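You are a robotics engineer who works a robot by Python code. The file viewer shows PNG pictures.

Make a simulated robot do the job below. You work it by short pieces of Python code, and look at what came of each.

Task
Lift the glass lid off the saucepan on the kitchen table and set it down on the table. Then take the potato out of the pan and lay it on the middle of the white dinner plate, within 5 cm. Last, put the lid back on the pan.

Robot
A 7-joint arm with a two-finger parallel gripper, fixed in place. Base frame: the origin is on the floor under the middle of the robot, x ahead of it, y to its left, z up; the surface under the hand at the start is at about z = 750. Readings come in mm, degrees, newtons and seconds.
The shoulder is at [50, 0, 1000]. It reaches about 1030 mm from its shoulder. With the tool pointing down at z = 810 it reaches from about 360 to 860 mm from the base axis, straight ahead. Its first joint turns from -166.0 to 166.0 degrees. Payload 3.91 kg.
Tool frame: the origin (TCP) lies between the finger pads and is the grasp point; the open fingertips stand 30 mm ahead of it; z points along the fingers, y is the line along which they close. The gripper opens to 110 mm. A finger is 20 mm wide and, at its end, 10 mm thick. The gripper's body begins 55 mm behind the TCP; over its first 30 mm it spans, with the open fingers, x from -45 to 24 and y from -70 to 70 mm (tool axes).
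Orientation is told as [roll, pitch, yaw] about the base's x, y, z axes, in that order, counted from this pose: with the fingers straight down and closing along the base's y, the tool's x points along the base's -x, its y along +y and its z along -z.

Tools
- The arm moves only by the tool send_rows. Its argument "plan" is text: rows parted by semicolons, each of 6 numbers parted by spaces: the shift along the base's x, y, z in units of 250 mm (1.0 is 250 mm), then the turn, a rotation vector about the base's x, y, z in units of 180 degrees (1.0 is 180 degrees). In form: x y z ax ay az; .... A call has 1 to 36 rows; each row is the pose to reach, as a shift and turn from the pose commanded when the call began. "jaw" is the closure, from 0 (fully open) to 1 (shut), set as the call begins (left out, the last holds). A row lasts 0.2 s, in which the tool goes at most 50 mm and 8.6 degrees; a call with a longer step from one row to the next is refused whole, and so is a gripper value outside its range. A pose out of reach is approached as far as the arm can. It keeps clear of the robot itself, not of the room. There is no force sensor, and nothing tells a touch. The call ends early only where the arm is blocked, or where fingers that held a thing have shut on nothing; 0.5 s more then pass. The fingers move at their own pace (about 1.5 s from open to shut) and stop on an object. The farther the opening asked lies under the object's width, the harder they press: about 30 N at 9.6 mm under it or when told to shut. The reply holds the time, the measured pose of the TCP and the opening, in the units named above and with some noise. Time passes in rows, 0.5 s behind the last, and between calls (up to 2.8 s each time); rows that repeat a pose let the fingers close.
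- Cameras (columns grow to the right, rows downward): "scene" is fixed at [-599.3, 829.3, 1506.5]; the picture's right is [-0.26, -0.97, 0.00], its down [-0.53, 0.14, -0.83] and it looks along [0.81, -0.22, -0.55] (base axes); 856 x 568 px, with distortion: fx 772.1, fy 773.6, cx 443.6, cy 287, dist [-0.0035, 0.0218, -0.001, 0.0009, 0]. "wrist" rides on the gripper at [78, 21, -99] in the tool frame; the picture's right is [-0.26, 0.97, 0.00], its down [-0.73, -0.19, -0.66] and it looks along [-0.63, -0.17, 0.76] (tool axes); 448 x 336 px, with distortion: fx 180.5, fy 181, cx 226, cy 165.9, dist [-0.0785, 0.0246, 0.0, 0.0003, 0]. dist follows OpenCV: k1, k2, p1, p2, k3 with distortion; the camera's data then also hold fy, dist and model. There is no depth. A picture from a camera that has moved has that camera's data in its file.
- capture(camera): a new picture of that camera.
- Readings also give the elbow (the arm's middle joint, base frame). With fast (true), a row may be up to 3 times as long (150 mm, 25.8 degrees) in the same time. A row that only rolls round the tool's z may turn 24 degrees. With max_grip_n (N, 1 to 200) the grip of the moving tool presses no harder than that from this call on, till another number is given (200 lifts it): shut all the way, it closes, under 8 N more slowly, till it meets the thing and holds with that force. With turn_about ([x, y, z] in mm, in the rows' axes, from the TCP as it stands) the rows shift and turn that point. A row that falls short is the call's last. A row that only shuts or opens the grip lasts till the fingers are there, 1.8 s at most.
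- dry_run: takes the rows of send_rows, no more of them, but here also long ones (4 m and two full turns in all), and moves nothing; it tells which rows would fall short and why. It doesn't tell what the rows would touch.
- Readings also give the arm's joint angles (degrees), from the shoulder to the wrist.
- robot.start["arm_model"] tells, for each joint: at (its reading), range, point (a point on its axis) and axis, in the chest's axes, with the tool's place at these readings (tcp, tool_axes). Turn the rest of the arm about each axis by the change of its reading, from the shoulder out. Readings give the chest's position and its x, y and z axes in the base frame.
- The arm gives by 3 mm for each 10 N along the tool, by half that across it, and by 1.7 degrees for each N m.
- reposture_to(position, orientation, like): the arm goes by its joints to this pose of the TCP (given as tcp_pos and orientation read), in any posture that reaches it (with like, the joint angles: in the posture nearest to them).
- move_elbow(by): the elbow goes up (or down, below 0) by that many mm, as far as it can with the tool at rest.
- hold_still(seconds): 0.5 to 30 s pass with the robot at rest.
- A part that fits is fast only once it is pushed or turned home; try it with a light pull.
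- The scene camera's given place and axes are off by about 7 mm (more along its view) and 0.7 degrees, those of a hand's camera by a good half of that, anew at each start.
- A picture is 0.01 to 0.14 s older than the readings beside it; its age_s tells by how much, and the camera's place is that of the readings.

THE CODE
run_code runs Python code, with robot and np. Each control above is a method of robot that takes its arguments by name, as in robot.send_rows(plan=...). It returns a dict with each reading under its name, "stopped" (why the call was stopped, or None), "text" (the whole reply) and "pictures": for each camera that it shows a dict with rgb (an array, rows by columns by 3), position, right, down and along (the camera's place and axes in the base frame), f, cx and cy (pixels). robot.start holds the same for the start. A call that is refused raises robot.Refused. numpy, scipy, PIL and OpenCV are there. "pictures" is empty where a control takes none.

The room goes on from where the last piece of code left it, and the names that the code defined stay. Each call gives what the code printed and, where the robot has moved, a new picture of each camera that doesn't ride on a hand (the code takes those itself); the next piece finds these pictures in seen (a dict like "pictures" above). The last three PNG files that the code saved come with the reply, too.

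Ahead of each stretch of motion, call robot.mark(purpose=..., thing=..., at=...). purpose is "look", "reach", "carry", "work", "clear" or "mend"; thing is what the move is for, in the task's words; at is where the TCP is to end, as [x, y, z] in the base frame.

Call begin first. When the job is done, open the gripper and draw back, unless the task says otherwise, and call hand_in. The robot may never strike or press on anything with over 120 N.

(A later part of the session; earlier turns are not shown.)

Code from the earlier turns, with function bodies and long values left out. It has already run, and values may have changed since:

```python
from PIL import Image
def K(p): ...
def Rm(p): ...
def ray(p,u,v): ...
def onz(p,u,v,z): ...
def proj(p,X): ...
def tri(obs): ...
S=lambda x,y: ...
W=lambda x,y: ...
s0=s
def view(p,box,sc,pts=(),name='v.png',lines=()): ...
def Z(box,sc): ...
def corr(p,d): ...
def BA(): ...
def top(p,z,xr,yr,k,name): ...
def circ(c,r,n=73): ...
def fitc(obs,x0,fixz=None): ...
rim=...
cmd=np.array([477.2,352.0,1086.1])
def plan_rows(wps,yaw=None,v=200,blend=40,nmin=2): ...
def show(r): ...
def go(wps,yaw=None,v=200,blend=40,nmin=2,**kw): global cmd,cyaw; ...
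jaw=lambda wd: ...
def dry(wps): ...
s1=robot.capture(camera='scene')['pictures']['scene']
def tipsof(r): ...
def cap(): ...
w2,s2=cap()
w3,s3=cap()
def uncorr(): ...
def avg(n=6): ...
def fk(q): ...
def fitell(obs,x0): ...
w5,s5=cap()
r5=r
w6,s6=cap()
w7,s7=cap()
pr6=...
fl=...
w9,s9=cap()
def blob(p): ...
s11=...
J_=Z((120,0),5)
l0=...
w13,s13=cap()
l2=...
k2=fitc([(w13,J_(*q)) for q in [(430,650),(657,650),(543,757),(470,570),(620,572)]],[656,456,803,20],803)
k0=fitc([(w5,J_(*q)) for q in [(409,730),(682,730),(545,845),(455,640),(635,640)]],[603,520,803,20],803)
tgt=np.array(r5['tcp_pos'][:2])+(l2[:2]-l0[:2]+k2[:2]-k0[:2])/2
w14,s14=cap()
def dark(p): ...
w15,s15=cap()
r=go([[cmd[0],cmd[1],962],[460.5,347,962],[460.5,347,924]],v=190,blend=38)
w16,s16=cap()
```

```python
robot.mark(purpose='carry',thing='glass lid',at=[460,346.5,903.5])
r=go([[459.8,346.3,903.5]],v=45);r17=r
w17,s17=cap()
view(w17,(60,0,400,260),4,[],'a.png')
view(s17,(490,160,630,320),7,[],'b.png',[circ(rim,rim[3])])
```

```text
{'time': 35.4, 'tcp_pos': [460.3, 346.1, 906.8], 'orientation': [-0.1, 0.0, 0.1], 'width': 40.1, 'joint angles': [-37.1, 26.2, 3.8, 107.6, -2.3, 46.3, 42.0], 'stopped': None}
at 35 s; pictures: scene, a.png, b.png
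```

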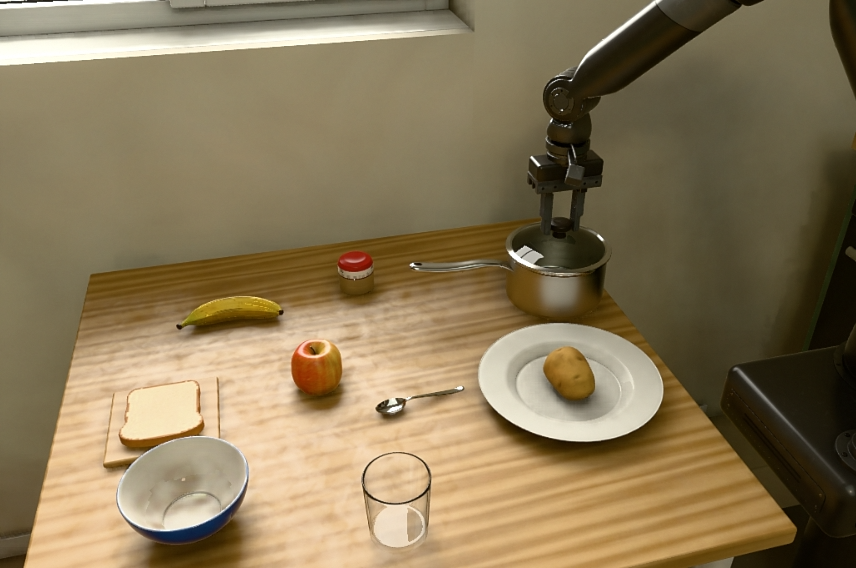

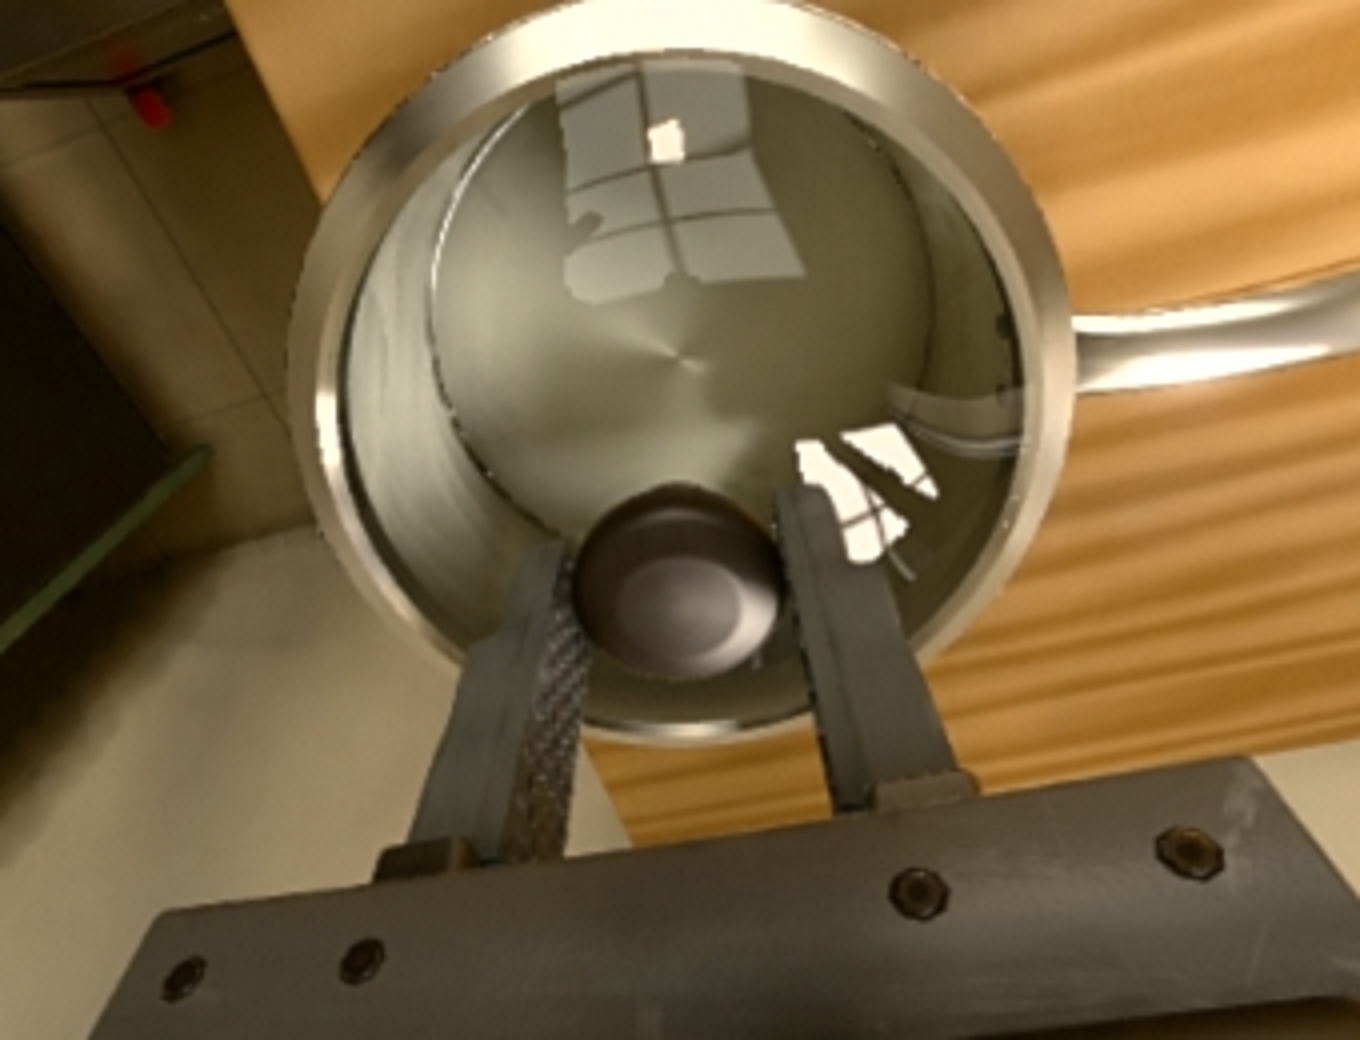

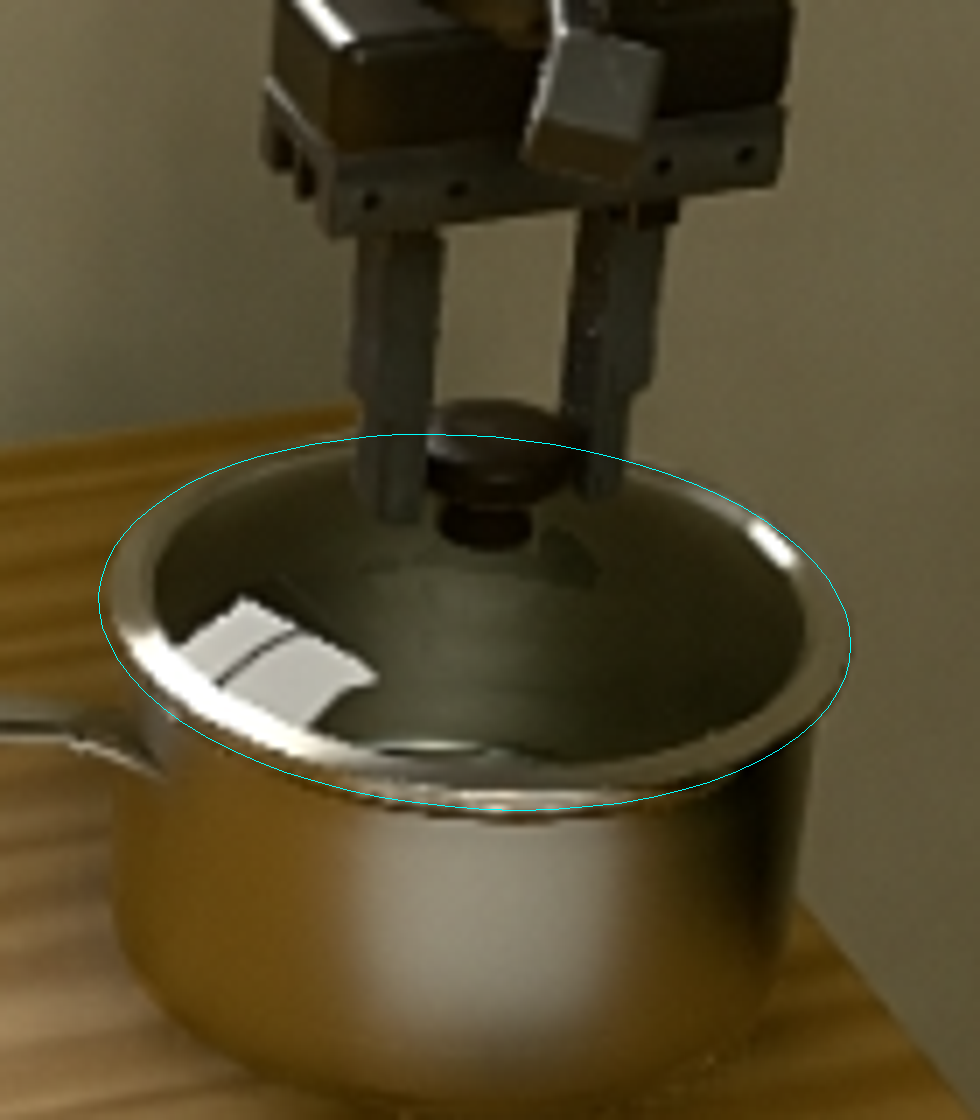

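```python
robot.mark(purpose='clear',thing='glass lid',at=[460,346.3,1040])
r=robot.send_rows(plan='0 0 0 0 0 0',jaw=jaw(65));show(r)
r=go([[459.8,346.3,1040]],v=200,jaw=0)
w18,s18=cap()
view(w18,(120,0,340,160),6,[],'a.png',[circ(rim,rim[3])])
im=Image.new('RGB',(1600,1000))
for i,p in enumerate((s0,s18)): im.paste(Image.fromarray(p['rgb']).crop((470,200,670,450)).resize((800,1000),Image.BICUBIC),(800*i,0))
im.save('b.png')
Image.fromarray(np.clip(np.abs(s18['rgb'].astype(int)-s0['rgb'])*3,0,255).astype(np.uint8)).save('c.png')
print('potato',onz(s18,569.5,373,785))
```

```text
{'time': 36.4, 'tcp_pos': [459.2, 345.5, 904.0], 'orientation': [-0.1, 0.0, 0.1], 'width': 65.5, 'joint angles': [-37.2, 26.4, 3.8, 107.8, -2.3, 46.0, 42.1], 'stopped': None}
{'time': 38.1, 'tcp_pos': [461.2, 345.9, 1040.3], 'orientation': [0.0, -0.1, 0.1], 'width': 109.6, 'joint angles': [-36.7, 17.2, 4.4, 99.4, -1.5, 63.4, 41.5], 'stopped': None}
potato [207.5 424.5 785. ]
at 38 s; pictures: scene, a.png, b.png, c.png
```

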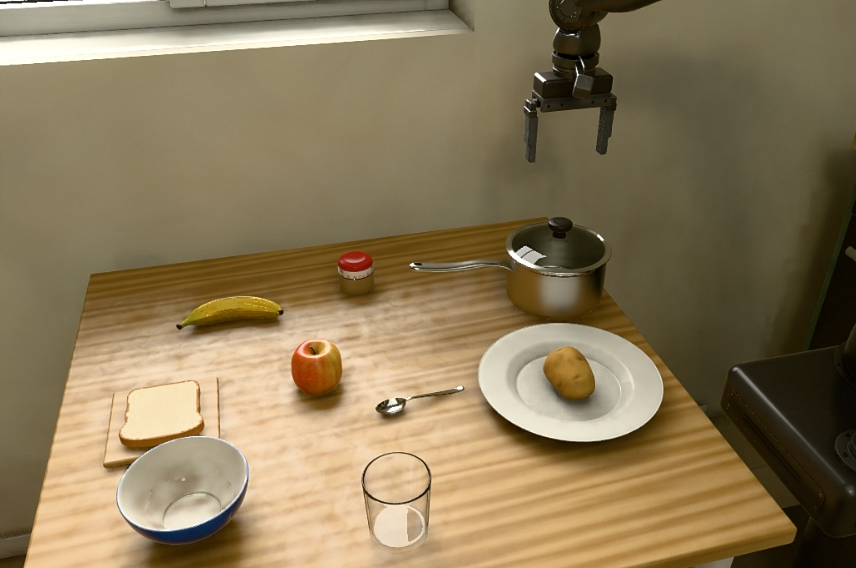

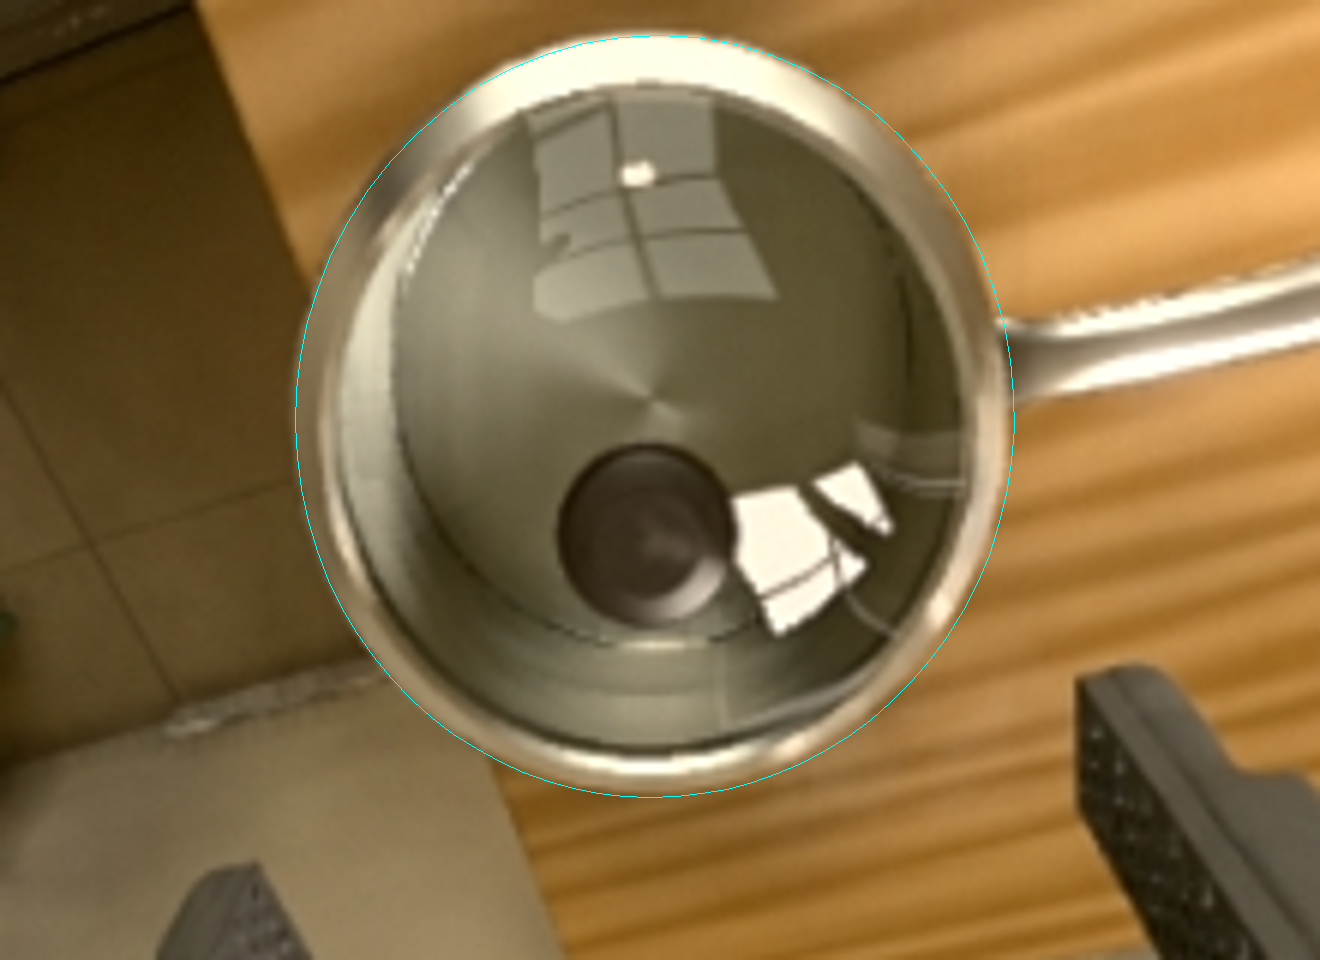

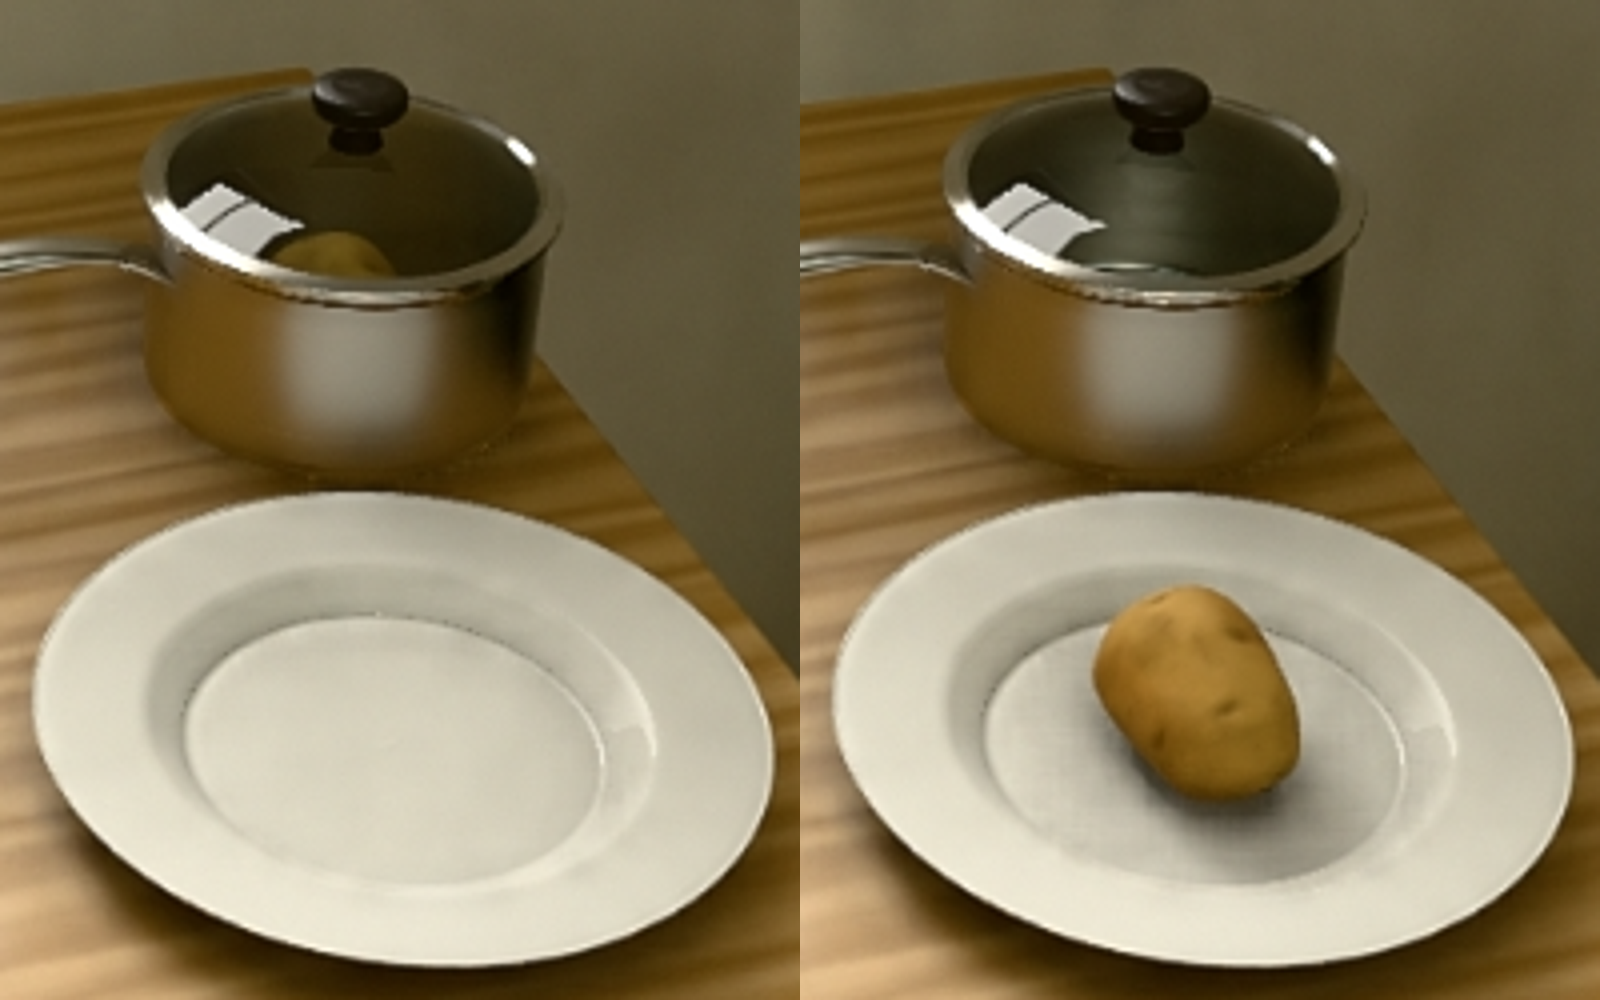

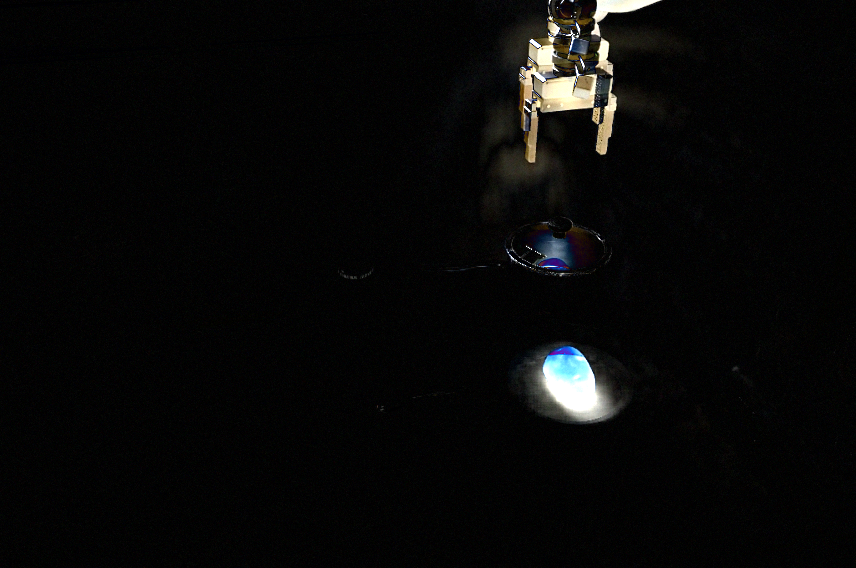

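```python
L=[s0,s1,s2,s3,s6,s7,s9,s11,s15,s18]
im=Image.new('RGB',(1500,660))
for i,p in enumerate(L):
    im.paste(Image.fromarray(p['rgb']).crop((331,245,381,300)).resize((300,330),Image.BICUBIC),(300*(i%5),330*(i//5)))
    print(round(np.abs(p['rgb'][269:279,340:372].astype(int)-s0['rgb'][269:279,340:372]).mean(),1),end=' ')
im.save('a.png')
```

```text
0.0 3.6 3.6 3.8 3.6 3.7 3.7 3.7 3.7 3.7
at 38 s; pictures: a.png
```

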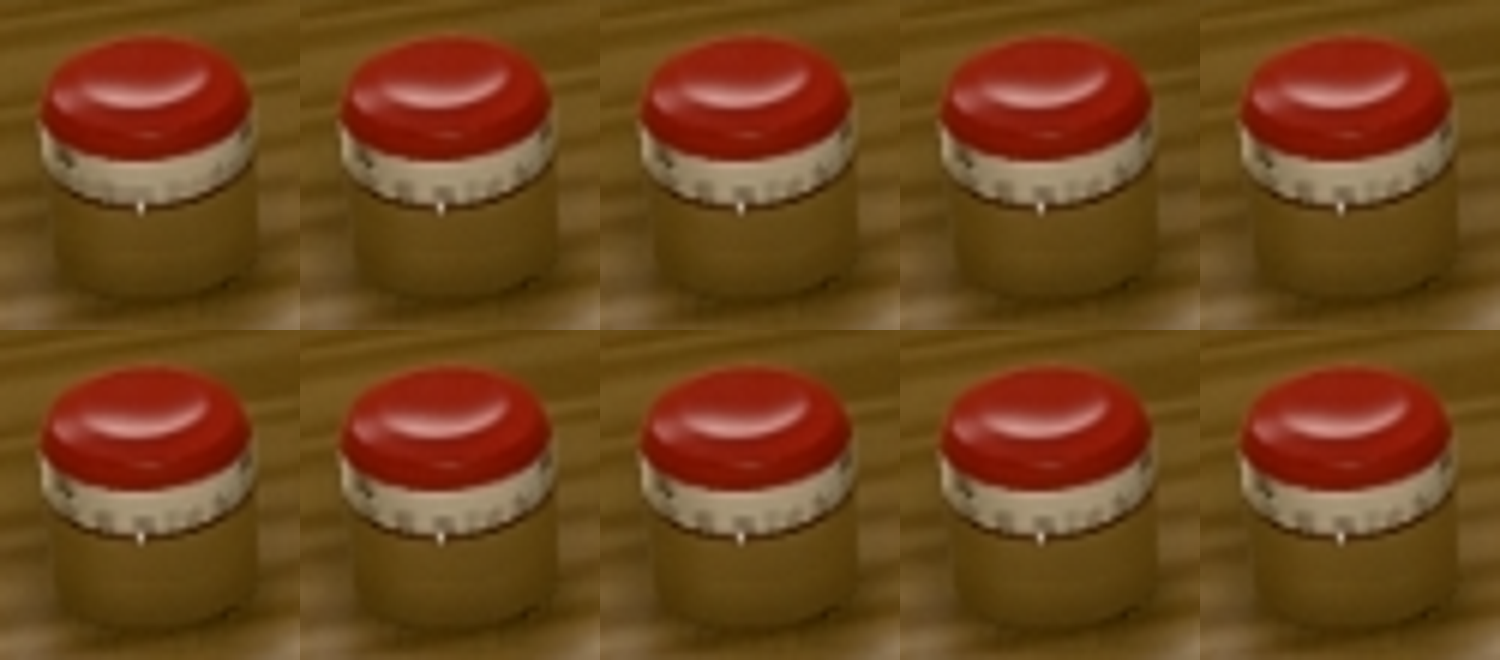

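Request:
hand_in()

```text
Handed in.
```

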